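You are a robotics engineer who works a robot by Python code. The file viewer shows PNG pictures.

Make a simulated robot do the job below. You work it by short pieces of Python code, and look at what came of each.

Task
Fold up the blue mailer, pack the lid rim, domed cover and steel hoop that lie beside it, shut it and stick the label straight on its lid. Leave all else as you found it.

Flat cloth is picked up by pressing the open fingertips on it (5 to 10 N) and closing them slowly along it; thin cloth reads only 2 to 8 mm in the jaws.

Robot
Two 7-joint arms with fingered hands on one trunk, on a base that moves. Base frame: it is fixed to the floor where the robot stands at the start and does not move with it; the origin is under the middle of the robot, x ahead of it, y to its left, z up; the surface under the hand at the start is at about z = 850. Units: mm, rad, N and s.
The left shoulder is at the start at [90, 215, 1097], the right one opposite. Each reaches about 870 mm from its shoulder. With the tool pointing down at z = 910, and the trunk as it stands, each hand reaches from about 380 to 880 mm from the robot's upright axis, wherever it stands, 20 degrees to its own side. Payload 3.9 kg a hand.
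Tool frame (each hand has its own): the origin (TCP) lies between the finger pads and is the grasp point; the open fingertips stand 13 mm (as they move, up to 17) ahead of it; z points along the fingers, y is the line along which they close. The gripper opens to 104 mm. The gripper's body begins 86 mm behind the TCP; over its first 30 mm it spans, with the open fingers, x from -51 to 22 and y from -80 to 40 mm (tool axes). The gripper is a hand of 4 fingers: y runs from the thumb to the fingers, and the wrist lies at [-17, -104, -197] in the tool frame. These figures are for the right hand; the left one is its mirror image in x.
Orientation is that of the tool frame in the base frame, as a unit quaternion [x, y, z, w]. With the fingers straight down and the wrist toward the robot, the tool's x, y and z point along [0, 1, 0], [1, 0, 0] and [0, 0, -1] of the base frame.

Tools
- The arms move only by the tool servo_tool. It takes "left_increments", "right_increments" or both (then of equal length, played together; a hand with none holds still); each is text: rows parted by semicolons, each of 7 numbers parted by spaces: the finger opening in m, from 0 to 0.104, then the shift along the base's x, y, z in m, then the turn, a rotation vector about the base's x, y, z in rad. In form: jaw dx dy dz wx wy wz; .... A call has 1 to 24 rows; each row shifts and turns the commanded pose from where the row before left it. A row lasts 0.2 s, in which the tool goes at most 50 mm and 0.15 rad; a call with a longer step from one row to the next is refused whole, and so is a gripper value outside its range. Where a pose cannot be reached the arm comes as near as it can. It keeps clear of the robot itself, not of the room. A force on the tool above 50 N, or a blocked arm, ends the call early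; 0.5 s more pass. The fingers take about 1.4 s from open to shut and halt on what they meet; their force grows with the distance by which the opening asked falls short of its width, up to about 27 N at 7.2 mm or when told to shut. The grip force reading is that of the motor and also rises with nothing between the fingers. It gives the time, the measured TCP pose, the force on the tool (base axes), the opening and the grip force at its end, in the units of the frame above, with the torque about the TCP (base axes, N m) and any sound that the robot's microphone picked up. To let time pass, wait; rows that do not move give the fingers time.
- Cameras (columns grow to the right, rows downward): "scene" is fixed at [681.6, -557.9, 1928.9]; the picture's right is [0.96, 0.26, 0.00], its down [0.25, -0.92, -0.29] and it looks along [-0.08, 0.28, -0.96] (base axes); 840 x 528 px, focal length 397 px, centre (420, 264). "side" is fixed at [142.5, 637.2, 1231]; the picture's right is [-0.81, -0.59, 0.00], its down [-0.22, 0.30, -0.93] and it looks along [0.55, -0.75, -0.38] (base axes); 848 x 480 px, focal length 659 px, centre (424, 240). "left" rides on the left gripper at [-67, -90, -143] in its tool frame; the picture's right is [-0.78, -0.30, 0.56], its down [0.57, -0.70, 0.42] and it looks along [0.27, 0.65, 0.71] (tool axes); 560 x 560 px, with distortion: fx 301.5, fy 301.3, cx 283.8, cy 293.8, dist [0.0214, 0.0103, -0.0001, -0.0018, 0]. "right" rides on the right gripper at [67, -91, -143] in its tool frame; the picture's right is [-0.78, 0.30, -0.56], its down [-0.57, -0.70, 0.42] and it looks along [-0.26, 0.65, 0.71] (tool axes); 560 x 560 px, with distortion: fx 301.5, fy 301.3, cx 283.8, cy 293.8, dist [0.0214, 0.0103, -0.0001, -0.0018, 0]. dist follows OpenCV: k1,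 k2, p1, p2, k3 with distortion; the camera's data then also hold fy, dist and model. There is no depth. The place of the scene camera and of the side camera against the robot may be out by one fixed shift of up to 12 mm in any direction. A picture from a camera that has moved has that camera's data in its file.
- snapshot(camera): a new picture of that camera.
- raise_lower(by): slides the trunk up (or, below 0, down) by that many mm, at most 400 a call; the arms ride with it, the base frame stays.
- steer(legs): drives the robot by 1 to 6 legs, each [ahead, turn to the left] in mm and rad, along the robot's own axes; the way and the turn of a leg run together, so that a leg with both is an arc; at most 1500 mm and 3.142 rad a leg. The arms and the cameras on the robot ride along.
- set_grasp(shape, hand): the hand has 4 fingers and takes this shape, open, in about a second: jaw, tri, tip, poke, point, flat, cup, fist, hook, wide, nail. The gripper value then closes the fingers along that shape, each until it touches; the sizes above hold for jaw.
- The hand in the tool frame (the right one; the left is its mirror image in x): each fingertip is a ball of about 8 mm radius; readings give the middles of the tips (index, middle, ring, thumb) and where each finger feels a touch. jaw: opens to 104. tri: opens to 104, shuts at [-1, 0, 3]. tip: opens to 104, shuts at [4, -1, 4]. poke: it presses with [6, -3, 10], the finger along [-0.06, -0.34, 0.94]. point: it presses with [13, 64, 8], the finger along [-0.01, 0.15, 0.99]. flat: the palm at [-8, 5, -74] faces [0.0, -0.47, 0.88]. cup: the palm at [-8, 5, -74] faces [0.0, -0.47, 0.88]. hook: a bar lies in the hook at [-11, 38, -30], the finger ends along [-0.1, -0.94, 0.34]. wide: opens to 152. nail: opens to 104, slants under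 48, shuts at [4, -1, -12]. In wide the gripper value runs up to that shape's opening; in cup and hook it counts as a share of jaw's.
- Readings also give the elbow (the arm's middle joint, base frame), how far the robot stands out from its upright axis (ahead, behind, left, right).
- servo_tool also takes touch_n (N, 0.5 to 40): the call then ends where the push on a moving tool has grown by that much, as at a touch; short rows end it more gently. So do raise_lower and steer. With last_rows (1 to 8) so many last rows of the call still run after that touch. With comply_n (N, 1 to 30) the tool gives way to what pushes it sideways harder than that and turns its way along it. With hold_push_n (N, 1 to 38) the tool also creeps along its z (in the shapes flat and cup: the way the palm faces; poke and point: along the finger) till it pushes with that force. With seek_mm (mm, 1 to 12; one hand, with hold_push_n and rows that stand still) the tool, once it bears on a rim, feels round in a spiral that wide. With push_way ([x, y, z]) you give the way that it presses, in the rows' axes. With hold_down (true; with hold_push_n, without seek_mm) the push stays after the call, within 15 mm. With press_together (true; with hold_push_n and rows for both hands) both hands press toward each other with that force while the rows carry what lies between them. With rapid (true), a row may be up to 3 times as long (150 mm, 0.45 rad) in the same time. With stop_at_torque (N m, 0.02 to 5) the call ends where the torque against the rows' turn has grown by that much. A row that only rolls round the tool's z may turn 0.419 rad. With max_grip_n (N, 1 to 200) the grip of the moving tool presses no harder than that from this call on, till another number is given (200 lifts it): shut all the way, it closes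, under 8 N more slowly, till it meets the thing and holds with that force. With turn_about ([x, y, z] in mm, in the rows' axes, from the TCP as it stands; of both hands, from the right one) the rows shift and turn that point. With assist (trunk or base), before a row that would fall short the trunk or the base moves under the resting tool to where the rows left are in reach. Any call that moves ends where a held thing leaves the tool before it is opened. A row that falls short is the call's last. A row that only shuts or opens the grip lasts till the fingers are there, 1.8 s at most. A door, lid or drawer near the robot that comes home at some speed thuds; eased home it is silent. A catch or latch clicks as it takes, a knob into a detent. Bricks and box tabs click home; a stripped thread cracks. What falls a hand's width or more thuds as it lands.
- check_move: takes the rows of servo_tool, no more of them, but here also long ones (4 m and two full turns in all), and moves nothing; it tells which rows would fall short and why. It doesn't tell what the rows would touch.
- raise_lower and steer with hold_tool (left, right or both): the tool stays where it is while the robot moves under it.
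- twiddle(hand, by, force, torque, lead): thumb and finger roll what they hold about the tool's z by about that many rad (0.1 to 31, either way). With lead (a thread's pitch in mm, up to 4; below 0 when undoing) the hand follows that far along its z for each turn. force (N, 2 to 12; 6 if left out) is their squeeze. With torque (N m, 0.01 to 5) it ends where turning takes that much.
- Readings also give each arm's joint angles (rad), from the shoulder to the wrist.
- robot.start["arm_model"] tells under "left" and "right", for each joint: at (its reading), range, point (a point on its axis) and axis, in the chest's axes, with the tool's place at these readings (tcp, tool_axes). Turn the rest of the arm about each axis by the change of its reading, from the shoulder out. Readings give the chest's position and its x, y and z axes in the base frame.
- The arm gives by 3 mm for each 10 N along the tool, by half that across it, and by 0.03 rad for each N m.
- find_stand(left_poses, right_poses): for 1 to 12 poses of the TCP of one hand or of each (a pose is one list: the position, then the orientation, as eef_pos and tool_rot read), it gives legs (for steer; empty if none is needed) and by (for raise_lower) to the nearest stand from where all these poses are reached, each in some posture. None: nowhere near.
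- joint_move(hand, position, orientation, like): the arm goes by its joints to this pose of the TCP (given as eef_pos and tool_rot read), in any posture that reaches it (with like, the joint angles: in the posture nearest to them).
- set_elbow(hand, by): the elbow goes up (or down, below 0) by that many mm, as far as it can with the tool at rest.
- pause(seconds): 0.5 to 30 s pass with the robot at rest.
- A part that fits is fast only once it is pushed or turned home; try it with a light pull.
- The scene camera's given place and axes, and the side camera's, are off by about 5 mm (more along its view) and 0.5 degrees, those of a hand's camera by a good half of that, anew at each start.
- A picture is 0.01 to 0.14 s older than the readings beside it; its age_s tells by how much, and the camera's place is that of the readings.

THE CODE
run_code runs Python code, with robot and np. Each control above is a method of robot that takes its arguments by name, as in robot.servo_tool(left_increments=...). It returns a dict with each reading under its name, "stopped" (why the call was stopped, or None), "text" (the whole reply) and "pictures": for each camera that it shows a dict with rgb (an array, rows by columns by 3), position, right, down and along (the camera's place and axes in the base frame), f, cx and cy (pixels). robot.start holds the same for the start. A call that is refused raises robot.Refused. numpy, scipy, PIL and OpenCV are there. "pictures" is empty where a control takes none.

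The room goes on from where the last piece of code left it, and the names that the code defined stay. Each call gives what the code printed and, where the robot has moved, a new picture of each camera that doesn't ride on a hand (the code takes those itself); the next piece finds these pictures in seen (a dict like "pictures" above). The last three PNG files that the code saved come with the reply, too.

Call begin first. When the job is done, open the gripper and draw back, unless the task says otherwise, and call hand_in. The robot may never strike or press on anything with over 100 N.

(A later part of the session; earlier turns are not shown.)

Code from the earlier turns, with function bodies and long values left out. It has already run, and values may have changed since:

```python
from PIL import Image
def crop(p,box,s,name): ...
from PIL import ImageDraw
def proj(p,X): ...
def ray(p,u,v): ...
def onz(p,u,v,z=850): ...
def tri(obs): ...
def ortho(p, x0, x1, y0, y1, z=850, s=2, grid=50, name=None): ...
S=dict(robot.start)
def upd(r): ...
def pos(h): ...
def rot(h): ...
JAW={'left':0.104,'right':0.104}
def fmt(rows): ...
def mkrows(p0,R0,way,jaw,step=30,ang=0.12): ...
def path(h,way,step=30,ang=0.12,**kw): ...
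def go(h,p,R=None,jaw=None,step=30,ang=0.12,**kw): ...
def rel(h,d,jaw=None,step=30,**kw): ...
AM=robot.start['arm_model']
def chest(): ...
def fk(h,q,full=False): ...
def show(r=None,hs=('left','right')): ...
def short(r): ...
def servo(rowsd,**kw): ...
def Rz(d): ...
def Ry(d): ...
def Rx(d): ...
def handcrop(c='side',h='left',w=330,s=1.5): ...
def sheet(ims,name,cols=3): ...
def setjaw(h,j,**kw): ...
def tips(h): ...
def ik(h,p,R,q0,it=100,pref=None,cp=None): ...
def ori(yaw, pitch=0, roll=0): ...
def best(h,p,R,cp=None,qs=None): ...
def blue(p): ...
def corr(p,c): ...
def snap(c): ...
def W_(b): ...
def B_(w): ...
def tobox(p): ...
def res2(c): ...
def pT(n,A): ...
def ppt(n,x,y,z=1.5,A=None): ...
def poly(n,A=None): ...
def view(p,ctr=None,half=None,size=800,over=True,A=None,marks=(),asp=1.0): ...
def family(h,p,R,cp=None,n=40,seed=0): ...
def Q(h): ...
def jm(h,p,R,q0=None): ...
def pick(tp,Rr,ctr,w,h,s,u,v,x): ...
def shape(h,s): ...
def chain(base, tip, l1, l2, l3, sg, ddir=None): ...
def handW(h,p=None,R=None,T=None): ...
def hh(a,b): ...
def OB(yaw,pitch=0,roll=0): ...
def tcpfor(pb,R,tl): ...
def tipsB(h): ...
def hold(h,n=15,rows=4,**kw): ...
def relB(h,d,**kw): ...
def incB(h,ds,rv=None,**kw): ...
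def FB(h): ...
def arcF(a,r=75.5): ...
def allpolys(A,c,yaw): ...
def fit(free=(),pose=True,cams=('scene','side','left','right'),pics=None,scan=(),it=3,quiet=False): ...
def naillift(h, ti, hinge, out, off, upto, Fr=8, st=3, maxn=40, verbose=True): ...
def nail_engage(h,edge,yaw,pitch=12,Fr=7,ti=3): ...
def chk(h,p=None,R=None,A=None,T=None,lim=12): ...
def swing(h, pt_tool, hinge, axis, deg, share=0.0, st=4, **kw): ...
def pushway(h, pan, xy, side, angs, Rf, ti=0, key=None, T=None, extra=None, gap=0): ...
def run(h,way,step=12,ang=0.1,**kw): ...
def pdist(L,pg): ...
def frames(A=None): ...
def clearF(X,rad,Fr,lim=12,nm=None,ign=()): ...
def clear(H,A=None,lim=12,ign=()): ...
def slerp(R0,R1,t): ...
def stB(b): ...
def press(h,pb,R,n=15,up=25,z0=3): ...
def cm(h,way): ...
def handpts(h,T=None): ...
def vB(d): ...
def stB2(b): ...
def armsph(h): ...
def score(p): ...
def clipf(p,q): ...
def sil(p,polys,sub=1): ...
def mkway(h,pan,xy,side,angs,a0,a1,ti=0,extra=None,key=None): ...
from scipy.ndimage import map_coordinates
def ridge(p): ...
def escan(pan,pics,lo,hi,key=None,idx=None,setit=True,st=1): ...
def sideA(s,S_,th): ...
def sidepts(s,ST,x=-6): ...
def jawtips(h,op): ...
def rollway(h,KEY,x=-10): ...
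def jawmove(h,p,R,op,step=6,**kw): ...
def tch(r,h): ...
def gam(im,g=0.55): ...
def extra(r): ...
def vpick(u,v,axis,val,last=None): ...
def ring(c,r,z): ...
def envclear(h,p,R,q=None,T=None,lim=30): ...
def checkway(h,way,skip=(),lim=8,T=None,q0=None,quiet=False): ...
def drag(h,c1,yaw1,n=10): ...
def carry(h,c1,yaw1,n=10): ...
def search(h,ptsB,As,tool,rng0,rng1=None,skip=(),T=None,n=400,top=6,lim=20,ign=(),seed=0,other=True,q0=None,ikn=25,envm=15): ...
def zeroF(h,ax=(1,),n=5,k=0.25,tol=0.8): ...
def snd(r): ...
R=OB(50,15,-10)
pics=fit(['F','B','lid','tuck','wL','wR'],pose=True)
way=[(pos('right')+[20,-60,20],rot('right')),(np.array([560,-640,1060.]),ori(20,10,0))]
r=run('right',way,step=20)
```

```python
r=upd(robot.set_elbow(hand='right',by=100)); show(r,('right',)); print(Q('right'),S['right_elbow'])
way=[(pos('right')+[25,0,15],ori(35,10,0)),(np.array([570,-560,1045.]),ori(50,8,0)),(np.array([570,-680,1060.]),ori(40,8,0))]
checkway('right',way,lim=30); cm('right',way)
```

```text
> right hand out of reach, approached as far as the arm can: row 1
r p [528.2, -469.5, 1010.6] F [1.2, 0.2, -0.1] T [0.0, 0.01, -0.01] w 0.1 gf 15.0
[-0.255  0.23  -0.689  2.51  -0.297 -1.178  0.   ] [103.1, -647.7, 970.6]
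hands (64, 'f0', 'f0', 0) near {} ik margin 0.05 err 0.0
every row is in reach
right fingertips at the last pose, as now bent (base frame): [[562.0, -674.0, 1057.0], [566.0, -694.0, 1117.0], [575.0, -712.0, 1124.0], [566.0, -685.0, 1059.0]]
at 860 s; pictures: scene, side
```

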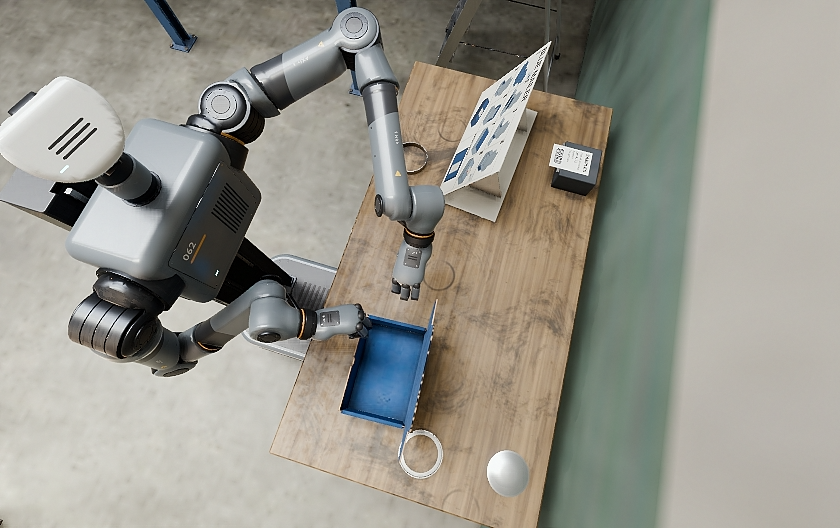

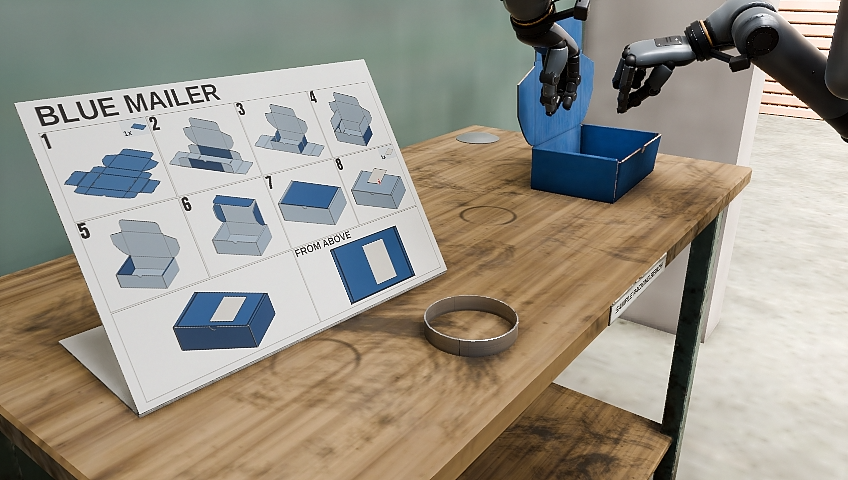

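```python
r=run('right',way,step=20); show(r,('right',)); print(Q('right'),S['right_elbow'])
if not short(r):
    setjaw('left',0.04); R=OB(-90,6,0)
    w2=[(W_((-8,117,130)),R),(W_((-8,117,45)),R)]
    checkway('left',w2,lim=12)
    r=run('left',w2,step=15); r=setjaw('left',0.0,max_grip_n=12); show(r,('left',))
    p0=B_(pos('left')); print(p0,tipsB('left'))
    c1=np.array([600,-385]); pe=np.r_[c1,850]+p0
    checkway('left',[(pe,ori(-90,6,0))],lim=0)
    print(envclear('left',pe,ori(-90,6,0),ik('left',pe,ori(-90,6,0),Q('left'))[0],lim=120))
```

```text
r p [565.6, -678.3, 1057.8] F [-0.2, 0.2, -0.5] T [0.03, 0.03, 0.02] w 0.1 gf 15.0
[ 0.112  0.478  0.316  2.302  1.054 -1.731 -0.333] [216.5, -744.1, 1006.3]
hands (187, 'f0', 'f0', 0) near {} ik margin 0.51 err 0.0
  > left_mean force: [0.28, -0.02, 0.2]
  > left_touch: [[-6.1, 1.4, 3.3], -, [30.1, 3.0, 0.3], [-0.1, -8.4, 4.0]]
  > right_mean force: [0.06, -0.05, 0.13]
l p [577.3, -429.9, 896.1] F [0.5, -1.0, 0.7] T [0.01, -0.02, -0.03] w 8.4 gf 0.0
[-10.77304651 117.66841931  46.1       ] [[-17.5 108.5  43.6]
 [ -0.  106.9  43.4]
 [ 18.6 109.   46.5]
 [-10.4 133.4  41. ]]
hands (369, 'f0', 'f1', 0) near {} ik margin 0.60 err 0.0
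{'card': (74, 'wrist')}
at 871 s; pictures: scene, side
```

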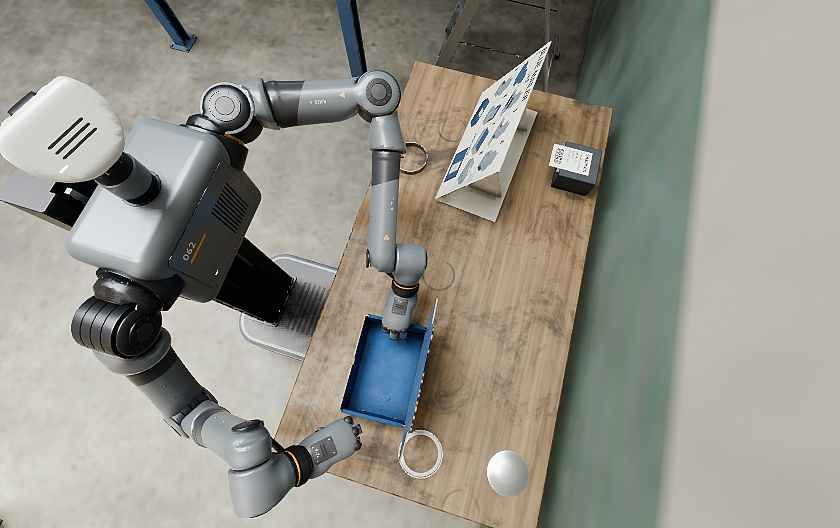

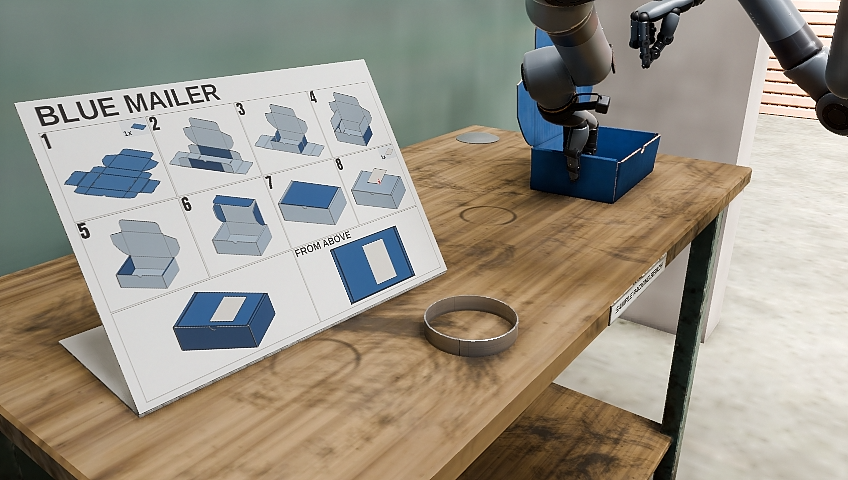

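```python
r=servo({'left':[[0.0,0,0,0,0,0,0]]*3},max_grip_n=12); show(r,('left',))
pics=fit([],pose=True)
r=carry('left',(600,-385),0.0,n=14)
r=setjaw('left',0.04); r=rel('left',(0,0,110),step=15)
pics=fit(['F','B','lid'],pose=True)
sheet([view(pics[0],(0,0,60),200,size=600),view(pics[1],(0,0,100),200,size=600),view(pics[2],size=600,over=False),view(pics[3],size=600,over=False)],'a.png',2)
```

```text
> left_mean force: [-0.29, 0.07, 0.1]
  > left_touch: [[-7.2, 3.5, 3.2], [11.9, 2.7, 3.4], [30.4, 3.1, 0.0], [0.1, -6.6, 3.8]]
  > right_mean force: [0.04, 0.06, -0.16]
l p [577.2, -429.5, 895.6] F [0.6, 0.6, 0.1] T [-0.04, 0.01, -0.05] w 6.4 gf 12.2
box [ 592.8 -545.1] 2.83 {}
  > left_touch: [[-8.0, 2.9, 3.6], [11.2, 2.3, 3.0], [30.1, 3.4, -0.6], [-0.3, -7.2, 3.5]]
l p [590.6, -266.9, 896.1] F [-0.6, 0.0, 0.5] T [0.04, -0.02, -0.01] w 5.7 gf 11.8
box [ 602.9 -384.5] 1.64 {'F': 86, 'B': 86, 'lid': 2}
at 878 s; pictures: scene, side, a.png
```

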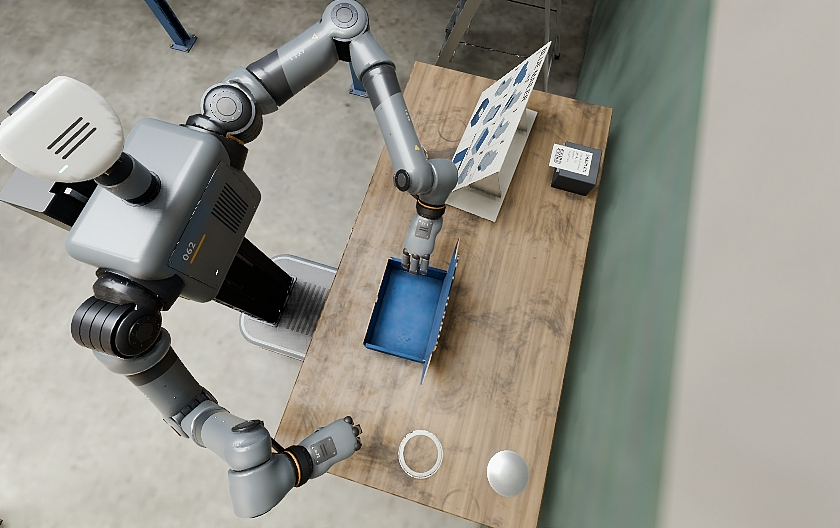

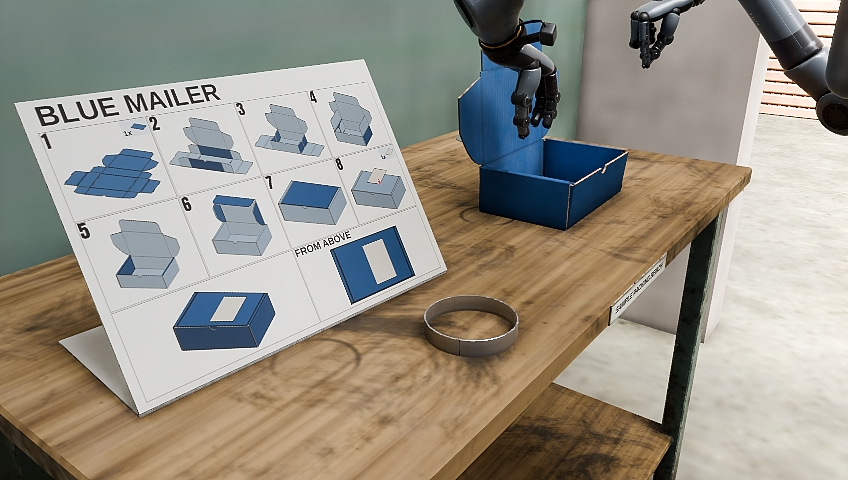

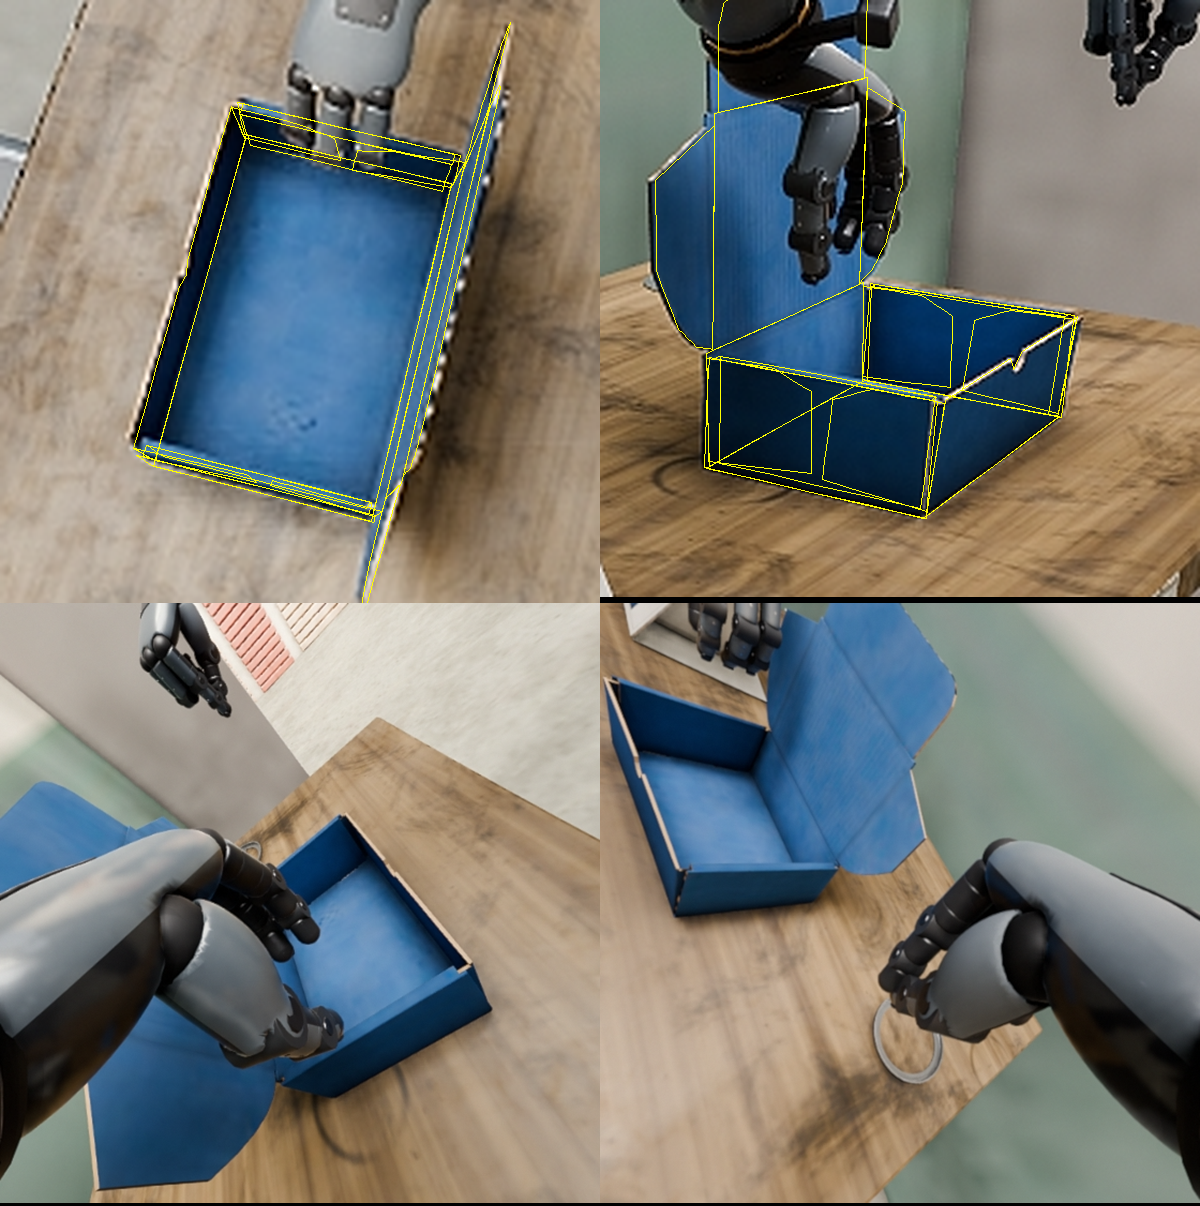

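```python
shape('right','nail'); setjaw('right',0.04,max_grip_n=200)
way=[(np.array([640,-760,1000.]),ori(20,12,0)),(np.array([700,-790,910.]),ori(5,15,0))]
checkway('right',way,lim=30); cm('right',way)
r=run('right',way,step=20); show(r,('right',))
P1=snap('right')
way=[(np.array([800,-790,915.]),ori(5,22,0)),(np.array([900,-790,900.]),ori(5,30,0))]
cm('right',way)
Image.fromarray(P1['rgb']).resize((1120,1120),Image.LANCZOS).save('a.png')
```

```text
hands (393, 'f0', 'cam', 1) near {} ik margin 0.47 err 0.0
every row is in reach
right fingertips at the last pose, as now bent (base frame): [[722.0, -779.0, 931.0], [686.0, -803.0, 956.0], [682.0, -823.0, 963.0], [670.0, -792.0, 918.0]]
r p [700.2, -789.5, 911.7] F [-0.2, 0.2, -0.1] T [0.02, -0.03, 0.01] w 40.5 gf 0.0
every row is in reach
right fingertips at the last pose, as now bent (base frame): [[917.0, -780.0, 925.0], [876.0, -804.0, 939.0], [870.0, -824.0, 944.0], [869.0, -794.0, 898.0]]
at 884 s; pictures: scene, side, a.png
```

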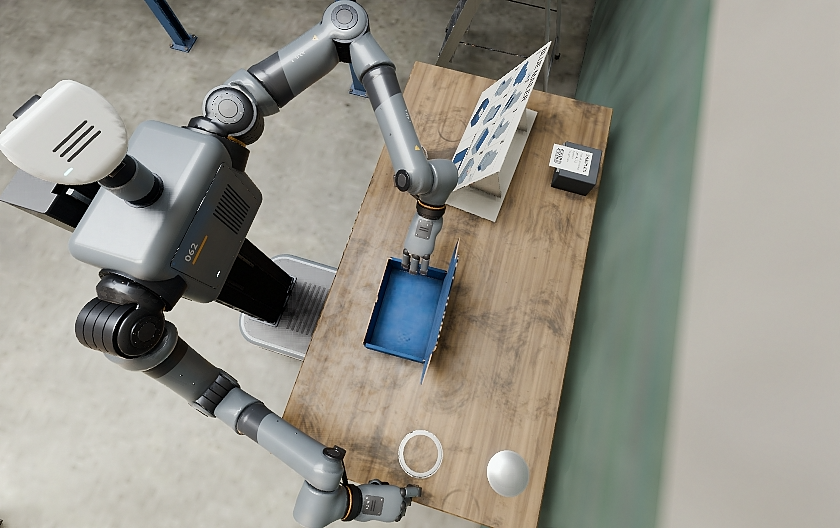

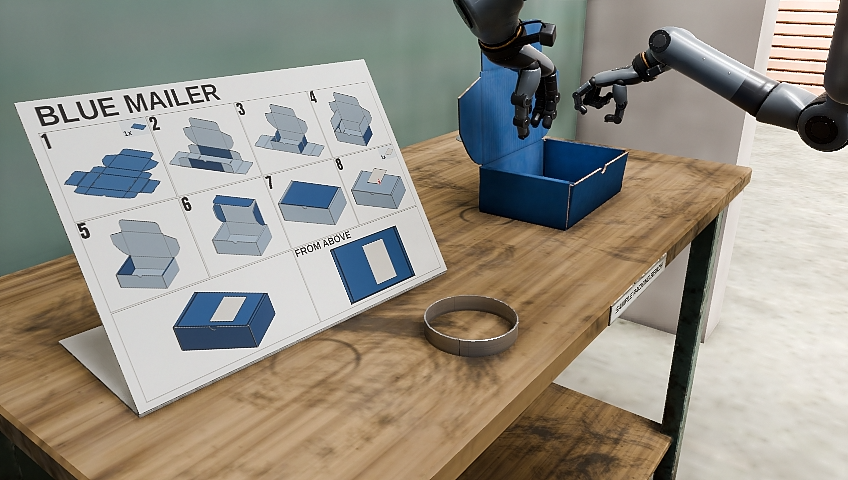

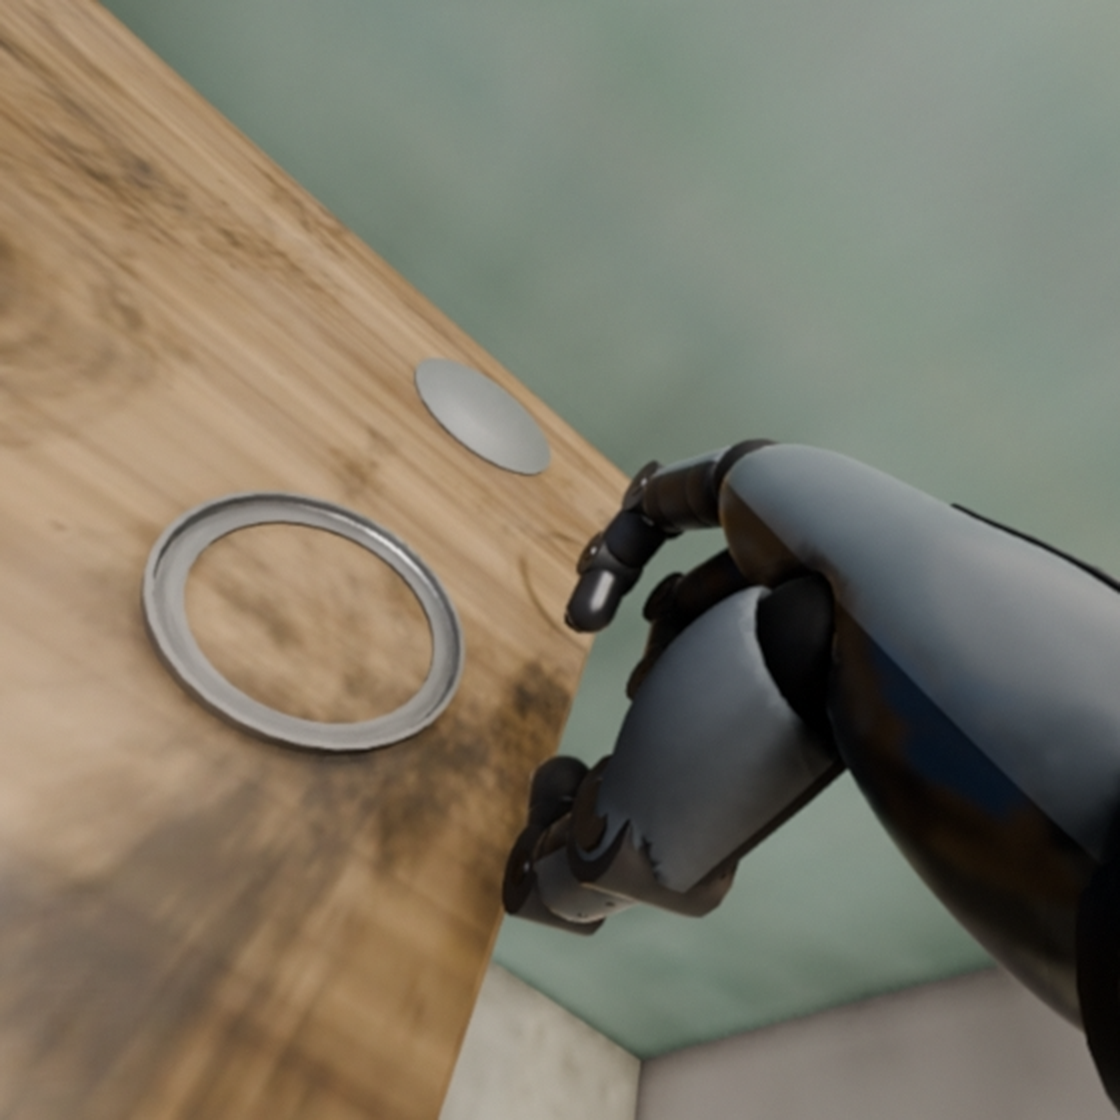

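```python
r=run('right',way[:1],step=20); P2=snap('right')
r=run('right',way[1:],step=20); show(r,('right',)); P3=snap('right'); PS=snap('scene')
def zoomW(p,c,half,size=600,marks=(),lines=()):
    c=np.array(c,float); u,v=proj(p,c)[0]; r=half*p['f']/((c-p['position'])@p['along']); box=(int(u-r),int(v-r),int(u-r)+int(2*r),int(v-r)+int(2*r))
    s=size/(box[2]-box[0]); im=Image.fromarray(p['rgb']).crop(box).resize((size,size),Image.LANCZOS); d=ImageDraw.Draw(im)
    for L in lines:
        w=(proj(p,L)+0.5-box[:2])*s
        for a in w: d.point(tuple(a),fill=(255,0,0)); d.point((a[0]+1,a[1]),fill=(255,0,0))
    for m in marks:
        u,v=(proj(p,m)[0]+0.5-box[:2])*s; d.ellipse([u-3,v-3,u+3,v+3],outline=(255,0,0))
    return im
def circ(c,r,z,n=90): a=np.linspace(0,2*np.pi,n,endpoint=False); return np.c_[c[0]+r*np.cos(a),c[1]+r*np.sin(a),np.full(n,z)]
sheet([zoomW(P1,(732,-716,853),75,lines=[circ((732,-716),55,857)]),zoomW(P2,(952,-701,853),70,lines=[circ((952,-701),52,850)]),zoomW(P3,(952,-701,853),70,lines=[circ((952,-701),52,850)]),zoomW(PS,(952,-701,853),70,lines=[circ((952,-701),52,850)])],'a.png',2)
```

```text
r p [898.9, -790.2, 901.2] F [0.3, -0.2, 0.1] T [0.04, -0.01, -0.02] w 40.5 gf 0.1
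at 887 s; pictures: scene, side, a.png
```

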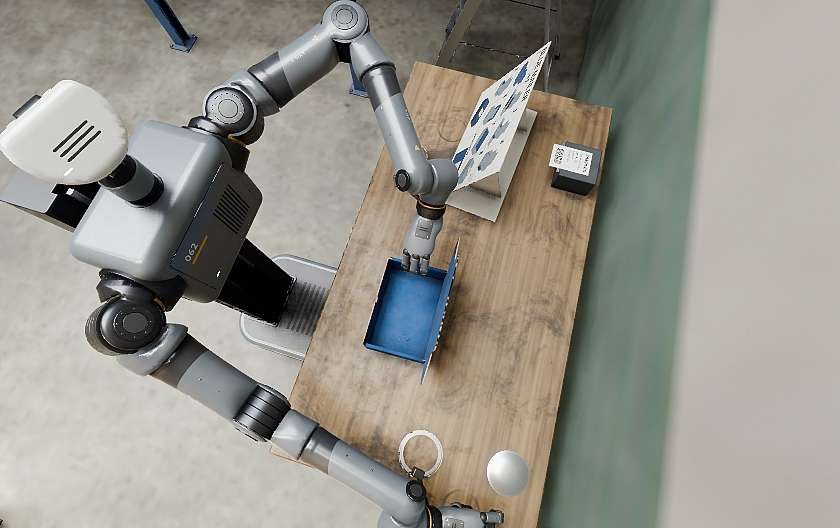

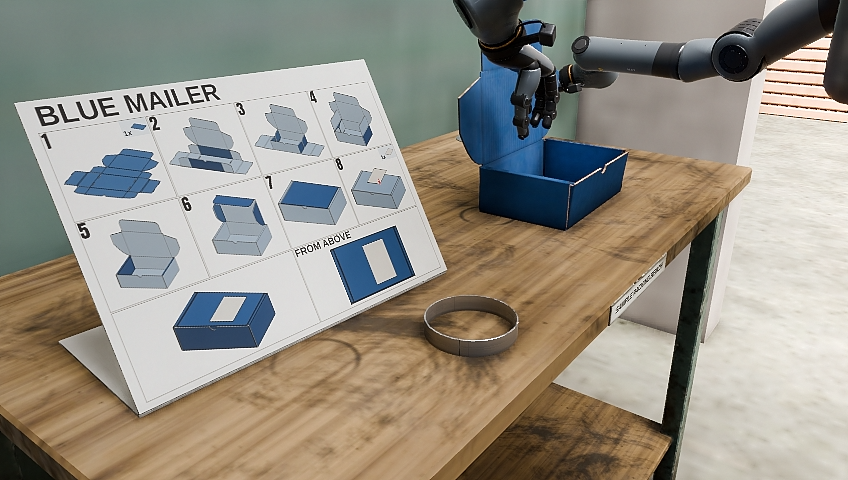

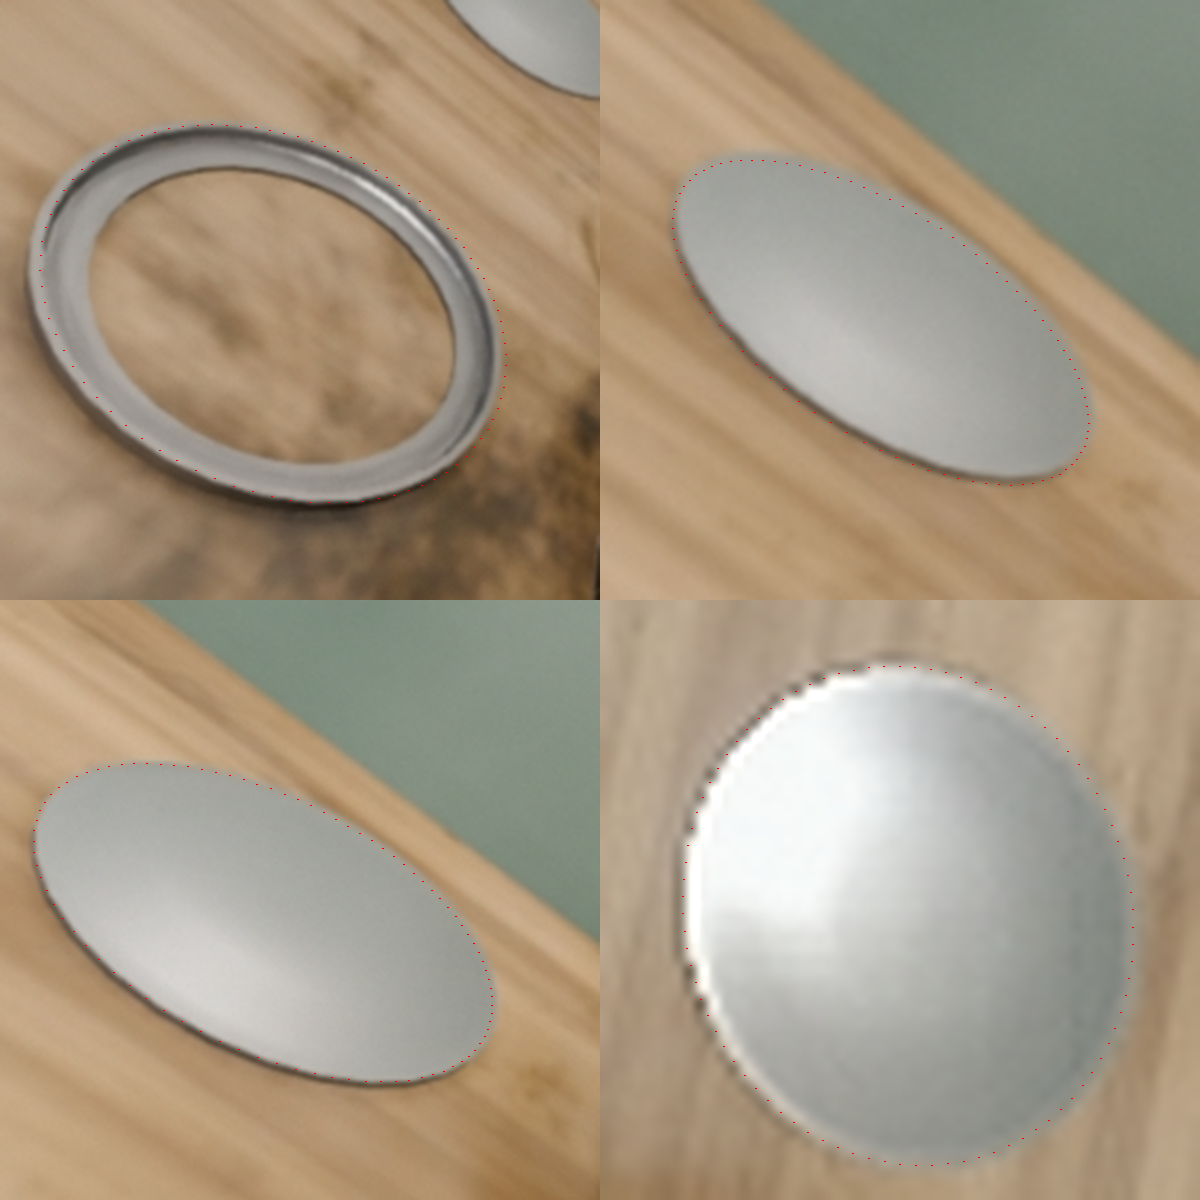

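```python
print(AM['right']['range'])
r=run('right',[(np.array([800,-770,940.]),ori(10,15,0)),(np.array([715,-760,930.]),ori(15,0,0))],step=25)
shape('right','wide'); r=setjaw('right',0.130); print(S['right_fingertips'],S['right_grip_width'])
P4=snap('right'); PS=snap('scene')
sheet([zoomW(P1,(732,-716,853),70,lines=[circ((731,-715),55.5,855.5),circ((731,-715),44,851)]),zoomW(P4,(732,-716,853),70,lines=[circ((731,-715),55.5,855.5),circ((731,-715),44,851)])],'a.png',2)
```

```text
[[-1.15192, 2.96706], [-0.40143, 2.56563], [-2.56563, 2.56563], [0.03491, 2.51327], [-2.86234, 2.86234], [-2.00713, 2.00713], [-3.00197, 3.00197]]
[[14.1, 69.9, -4.3], [-12.0, 71.4, -3.3], [-35.8, 71.8, -6.0], [0.9, -71.1, -3.5]] 129.3
at 891 s; pictures: scene, side, a.png
```

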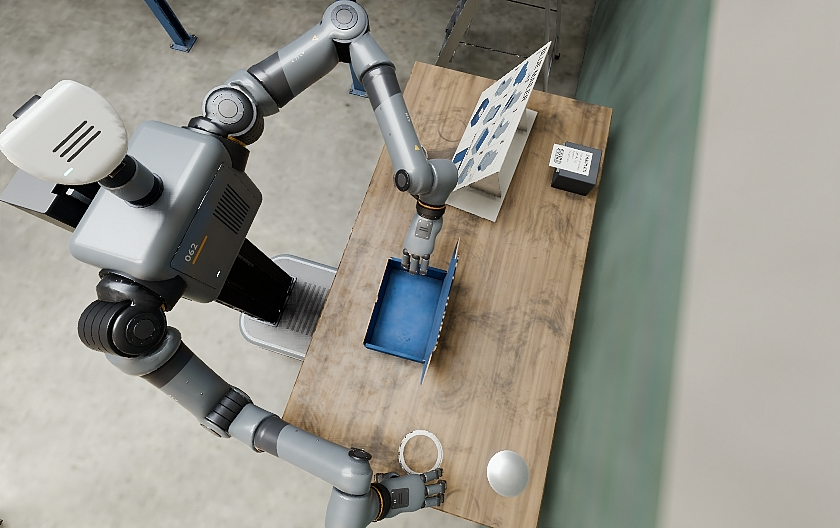

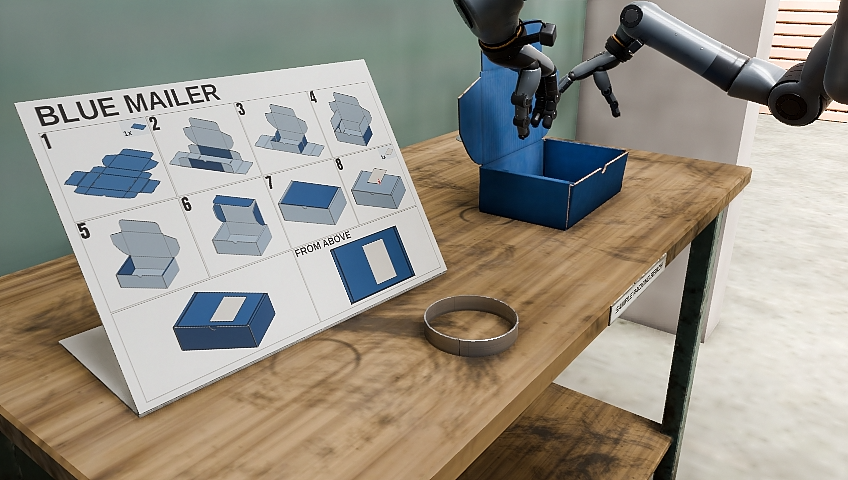

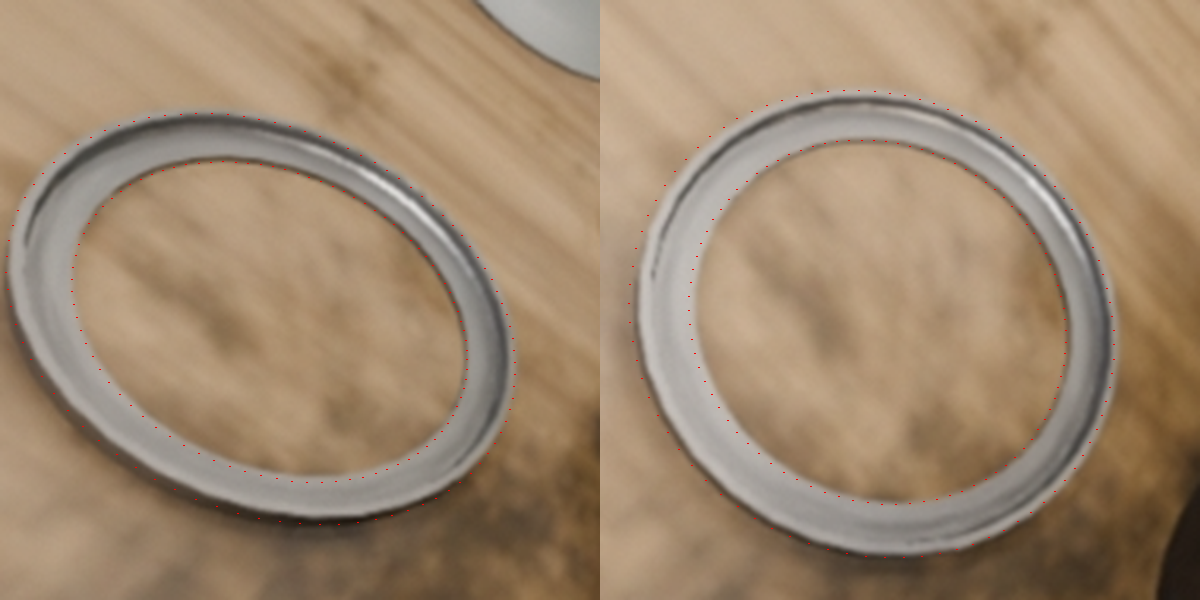

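```python
r=setjaw('right',0.122); T=np.array(S['right_fingertips']); print(T)
R=ori(15,0,0); cT=np.array([0.5,(T[:2,1].mean()+T[3,1])/2,T[[0,1,3],2].mean()])
pr=np.array([731.5,-716,858.])
r=run('right',[(pr+[0,0,35]-R.apply(cT),R),(pr+[0,0,8]-R.apply(cT),R)],step=12)
P4=snap('right'); print(tips('right').round(1))
r=rel('right',(0,0,-12),step=1.2,touch_n=2); print(tips('right').round(1),FB('right'),tch(r,'right'))
sheet([zoomW(P4,(732,-716,853),90),zoomW(snap('scene'),(732,-716,853),120)],'a.png',2)
```

```text
[[ 13.6  67.5  -2.4]
 [-10.8  69.4  -1.1]
 [-35.   69.3  -5.1]
 [ -0.1 -70.7  -3.2]]
[[ 793.7 -685.7  867.2]
 [ 801.7 -708.8  866. ]
 [ 806.8 -733.8  869.3]
 [ 663.4 -733.6  867.5]]
[[ 794.7 -686.9  859.6]
 [ 802.7 -710.   858.4]
 [ 807.8 -735.   861.7]
 [ 664.4 -734.8  859.5]] [-0.2 -0.5  0.2] ['-', 'x', '-', '-']
at 897 s; pictures: scene, side, a.png
```

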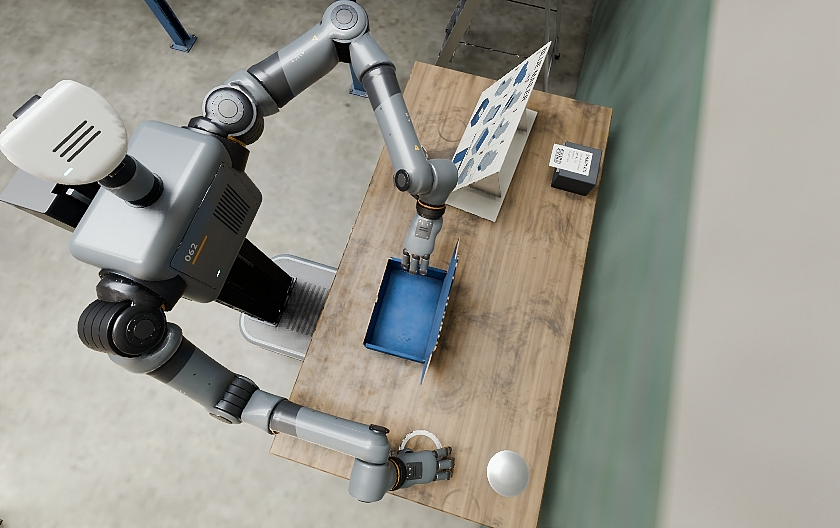

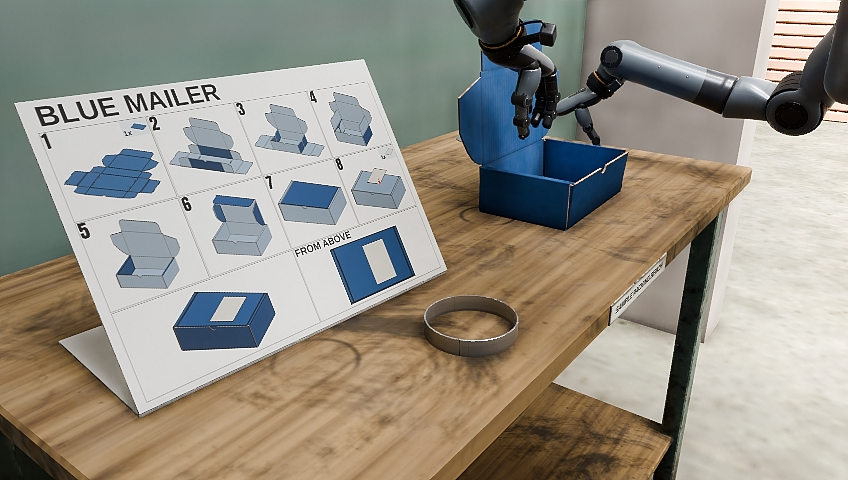

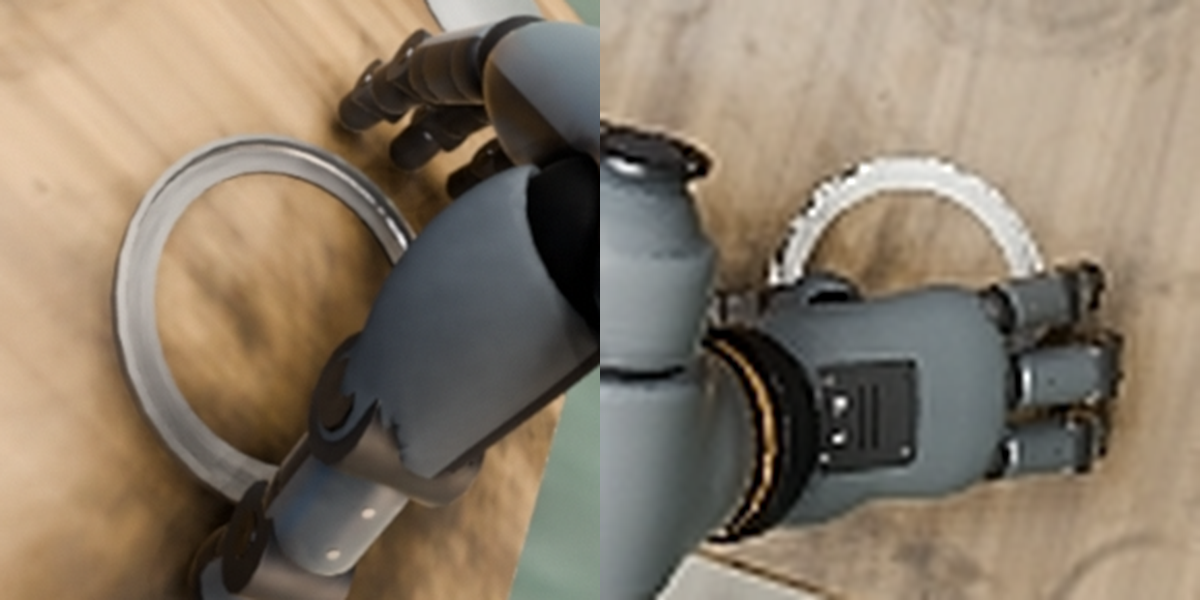

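```python
r=servo({'right':[[0.09,0,0,0,0,0,0]]*5},max_grip_n=10,hold_push_n=3); show(r,('right',)); print(tips('right').round(1))
r=rel('right',(0,0,12),step=2); show(r,('right',))
r=rel('right',(0,0,30),step=6); show(r,('right',))
sheet([zoomW(snap('right'),(732,-716,885),90),zoomW(snap('side'),(732,-716,885),120)],'a.png',2)
```

```text
STOP: stopped in row 1 (right hand): the held thing left the tool; the commanded pose is now the measured one
  > right_touch: [[10.2, 48.4, 6.0], [-11.3, 53.3, 11.0], -, [-0.7, -59.3, 5.0]]
  > stopped in row 1 (right hand): the held thing left the tool; the commanded pose is now the measured one
r p [733.6, -715.5, 862.0] F [0.9, 1.2, 4.7] T [-0.03, 0.17, -0.01] w 116.5 gf 5.8
[[ 782.6 -690.8  858.9]
 [ 788.5 -712.4  859.3]
 [ 789.9 -735.9  862.3]
 [ 672.4 -731.3  862.2]]
STOP: stopped in row 6 (right hand): the held thing left the tool; the commanded pose is now the measured one
  > stopped in row 6 (right hand): the held thing left the tool; the commanded pose is now the measured one
r p [733.0, -717.4, 868.6] F [0.2, -0.1, 0.3] T [0.0, 0.03, 0.0] w 90.3 gf 0.1
r p [734.7, -716.1, 900.2] F [0.6, -0.5, -0.3] T [0.0, -0.01, -0.01] w 90.3 gf 0.1
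at 901 s; pictures: scene, side, a.png
```

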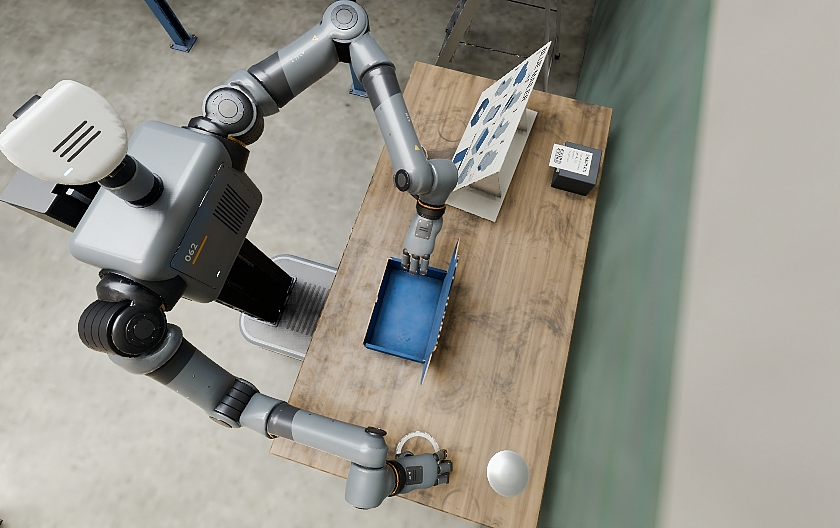

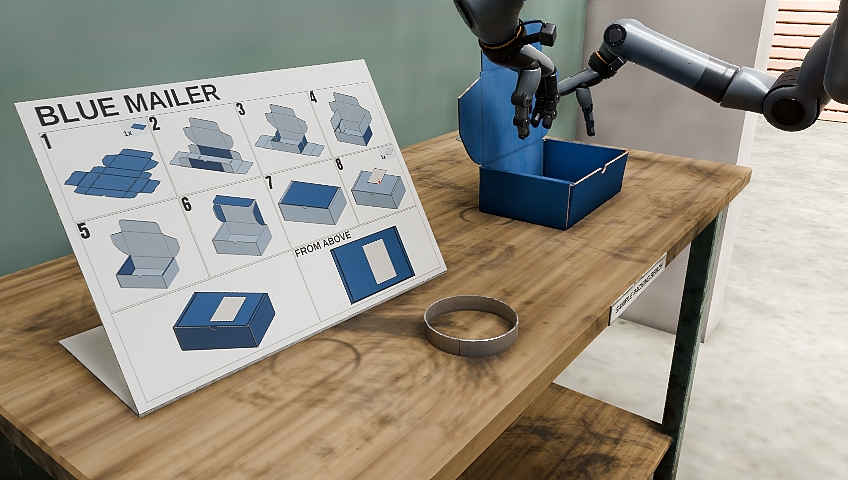

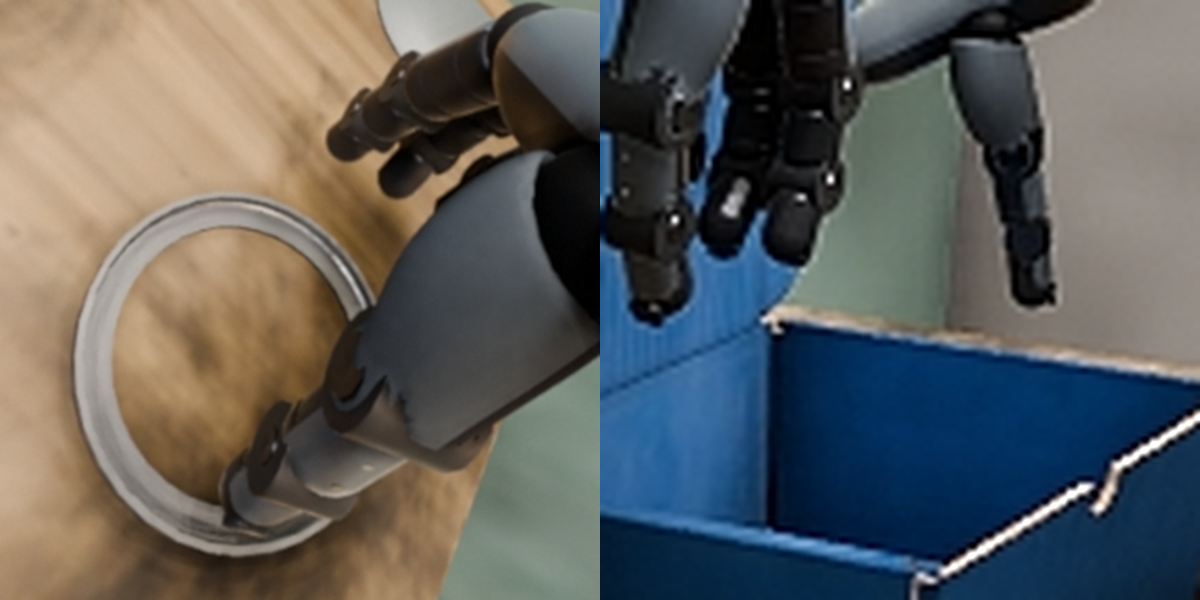

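```python
shape('right','nail'); r=setjaw('right',0.023); T=np.array(S['right_fingertips']); print(T)
r=go('right',np.array([700,-760,905.]),ori(15,0,0),step=20)
P4=snap('right')
from scipy.ndimage import gaussian_filter
def fitcirc(pics,c0,rs,zs,rng=12,mode='edge'):
    Gs=[]
    for p in pics:
        g=gaussian_filter(p['rgb'].astype(float),(0.7,0.7,0)); gy,gx=np.gradient(g,axis=(0,1)); Gs.append(np.sqrt((gx**2+gy**2).sum(-1)))
    def sc(c):
        s=0
        for p,G in zip(pics,Gs):
            for r_,z_ in zip(rs,zs):
                uv=proj(p,circ(c,r_,z_,120)); s+=np.sqrt(map_coordinates(G,[uv[:,1],uv[:,0]],order=1)).mean()
        return s
    best=max(((sc((c0[0]+dx,c0[1]+dy)),c0[0]+dx,c0[1]+dy) for dx in np.arange(-rng,rng+.1,1) for dy in np.arange(-rng,rng+.1,1)))
    best=max(((sc((best[1]+dx,best[2]+dy)),best[1]+dx,best[2]+dy) for dx in np.arange(-1,1.1,.25) for dy in np.arange(-1,1.1,.25)))
    return np.array(best[1:])
cr=fitcirc([P4],(728,-716),(55,43.5),(855,851)); print(cr)
sheet([zoomW(P4,(*cr,853),70,lines=[circ(cr,55,855.5),circ(cr,43.5,851)])],'a.png',1)
```

```text
[[  8.9  17.9 -12.1]
 [-11.1  -2.9 -46.8]
 [-30.4  -6.3 -52.8]
 [  1.4 -20.4 -12.8]]
[ 726.   -720.75]
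at 905 s; pictures: scene, side, a.png
```

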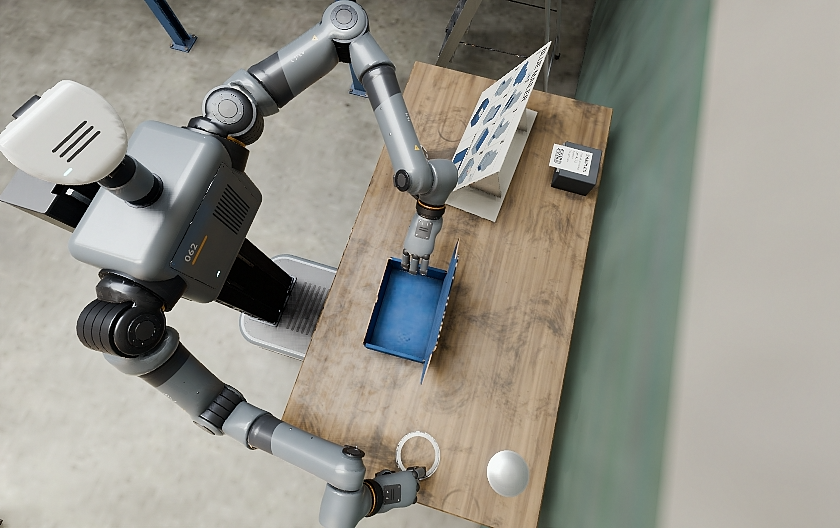

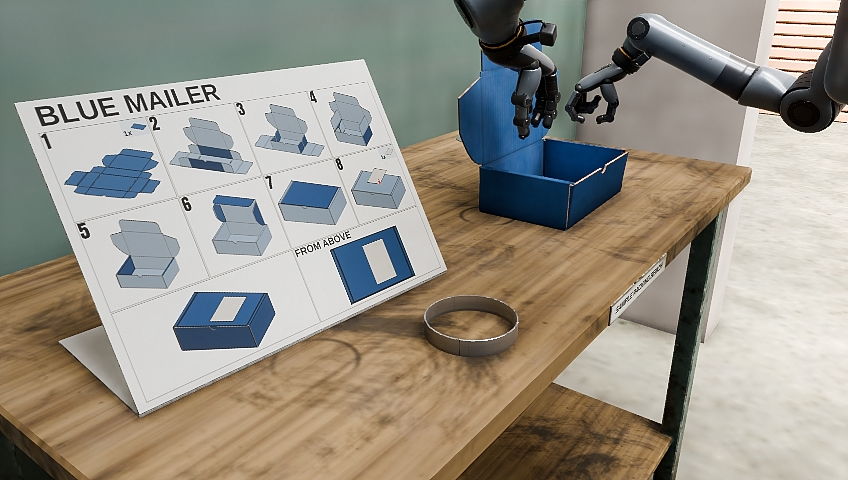

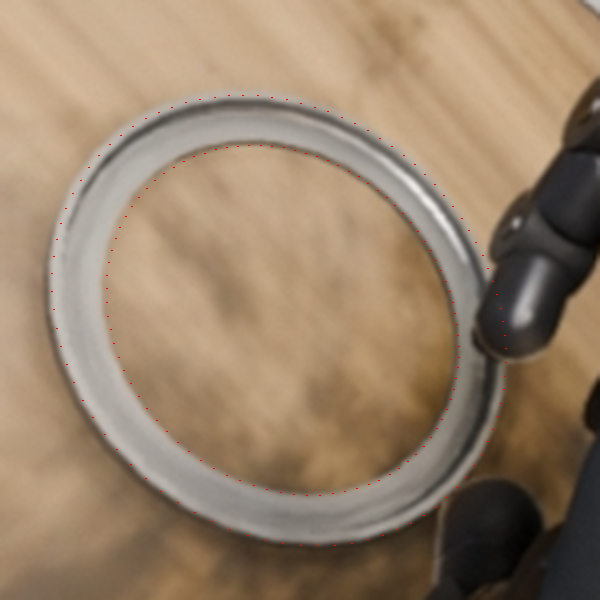

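```python
yaw=15; R=ori(yaw,0,0); u=np.array([np.cos(np.radians(yaw+12)),np.sin(np.radians(yaw+12)),0])
cT=(T[0]+T[3])/2; pg=np.r_[cr,850]-49.3*u
r=run('right',[(pg+[0,0,40]-R.apply(cT),R),(pg+[0,0,14]-R.apply(cT),R)],step=12); print(tips('right')[[0,3]].round(1))
r=servo({'right':[[JAW['right'],0,0,0,0,0,0]]*6},hold_push_n=3); show(r,('right',)); print(tips('right')[[0,3]].round(1))
i1=zoomW(snap('right'),pg+[0,0,5],45)
r=servo({'right':[[0,0,0,0,0,0,0]]*6},hold_push_n=3,max_grip_n=5); show(r,('right',)); print(tips('right')[[0,3]].round(1))
i2=zoomW(snap('right'),pg+[0,0,5],45)
r=rel('right',(0,0,16),step=8); show(r,('right',))
i3=zoomW(snap('right'),pg+[20,10,15],80)
sheet([i1,i2,i3,zoomW(snap('scene'),(726,-720,860),120)],'a.png',2)
```

```text
[[ 700.6 -734.2  861.9]
 [ 665.6 -751.5  862.7]]
  > left_mean force: [0.28, -0.14, -0.09]
  > right_mean force: [-0.01, -0.04, 1.37]
  > right_touch: [[9.9, 18.1, -5.5], -, -, [6.0, -15.5, -4.3]]
r p [685.6, -747.5, 844.9] F [-0.5, 0.7, 3.4] T [-0.01, 0.0, 0.02] w 23.6 gf 0.1
[[ 700.6 -734.3  857. ]
 [ 665.6 -751.4  857.8]]
  > left_mean force: [-0.08, 0.01, -0.2]
  > right_mean force: [0.03, 0.04, 3.31]
  > right_touch: [[3.6, 4.4, -4.5], -, -, [3.3, -6.7, -10.1]]
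r p [685.9, -747.1, 845.3] F [0.0, -0.8, 3.5] T [0.04, -0.04, 0.03] w 5.1 gf 5.6
[[ 691.5 -738.1  857.3]
 [ 672.6 -749.6  858.1]]
  > right_touch: [[2.9, 3.0, -4.6], -, -, [4.1, -7.6, -7.8]]
r p [684.6, -747.2, 859.5] F [-0.2, 0.2, 0.2] T [0.03, -0.02, 0.0] w 3.8 gf 5.3
at 911 s; pictures: scene, side, a.png
```

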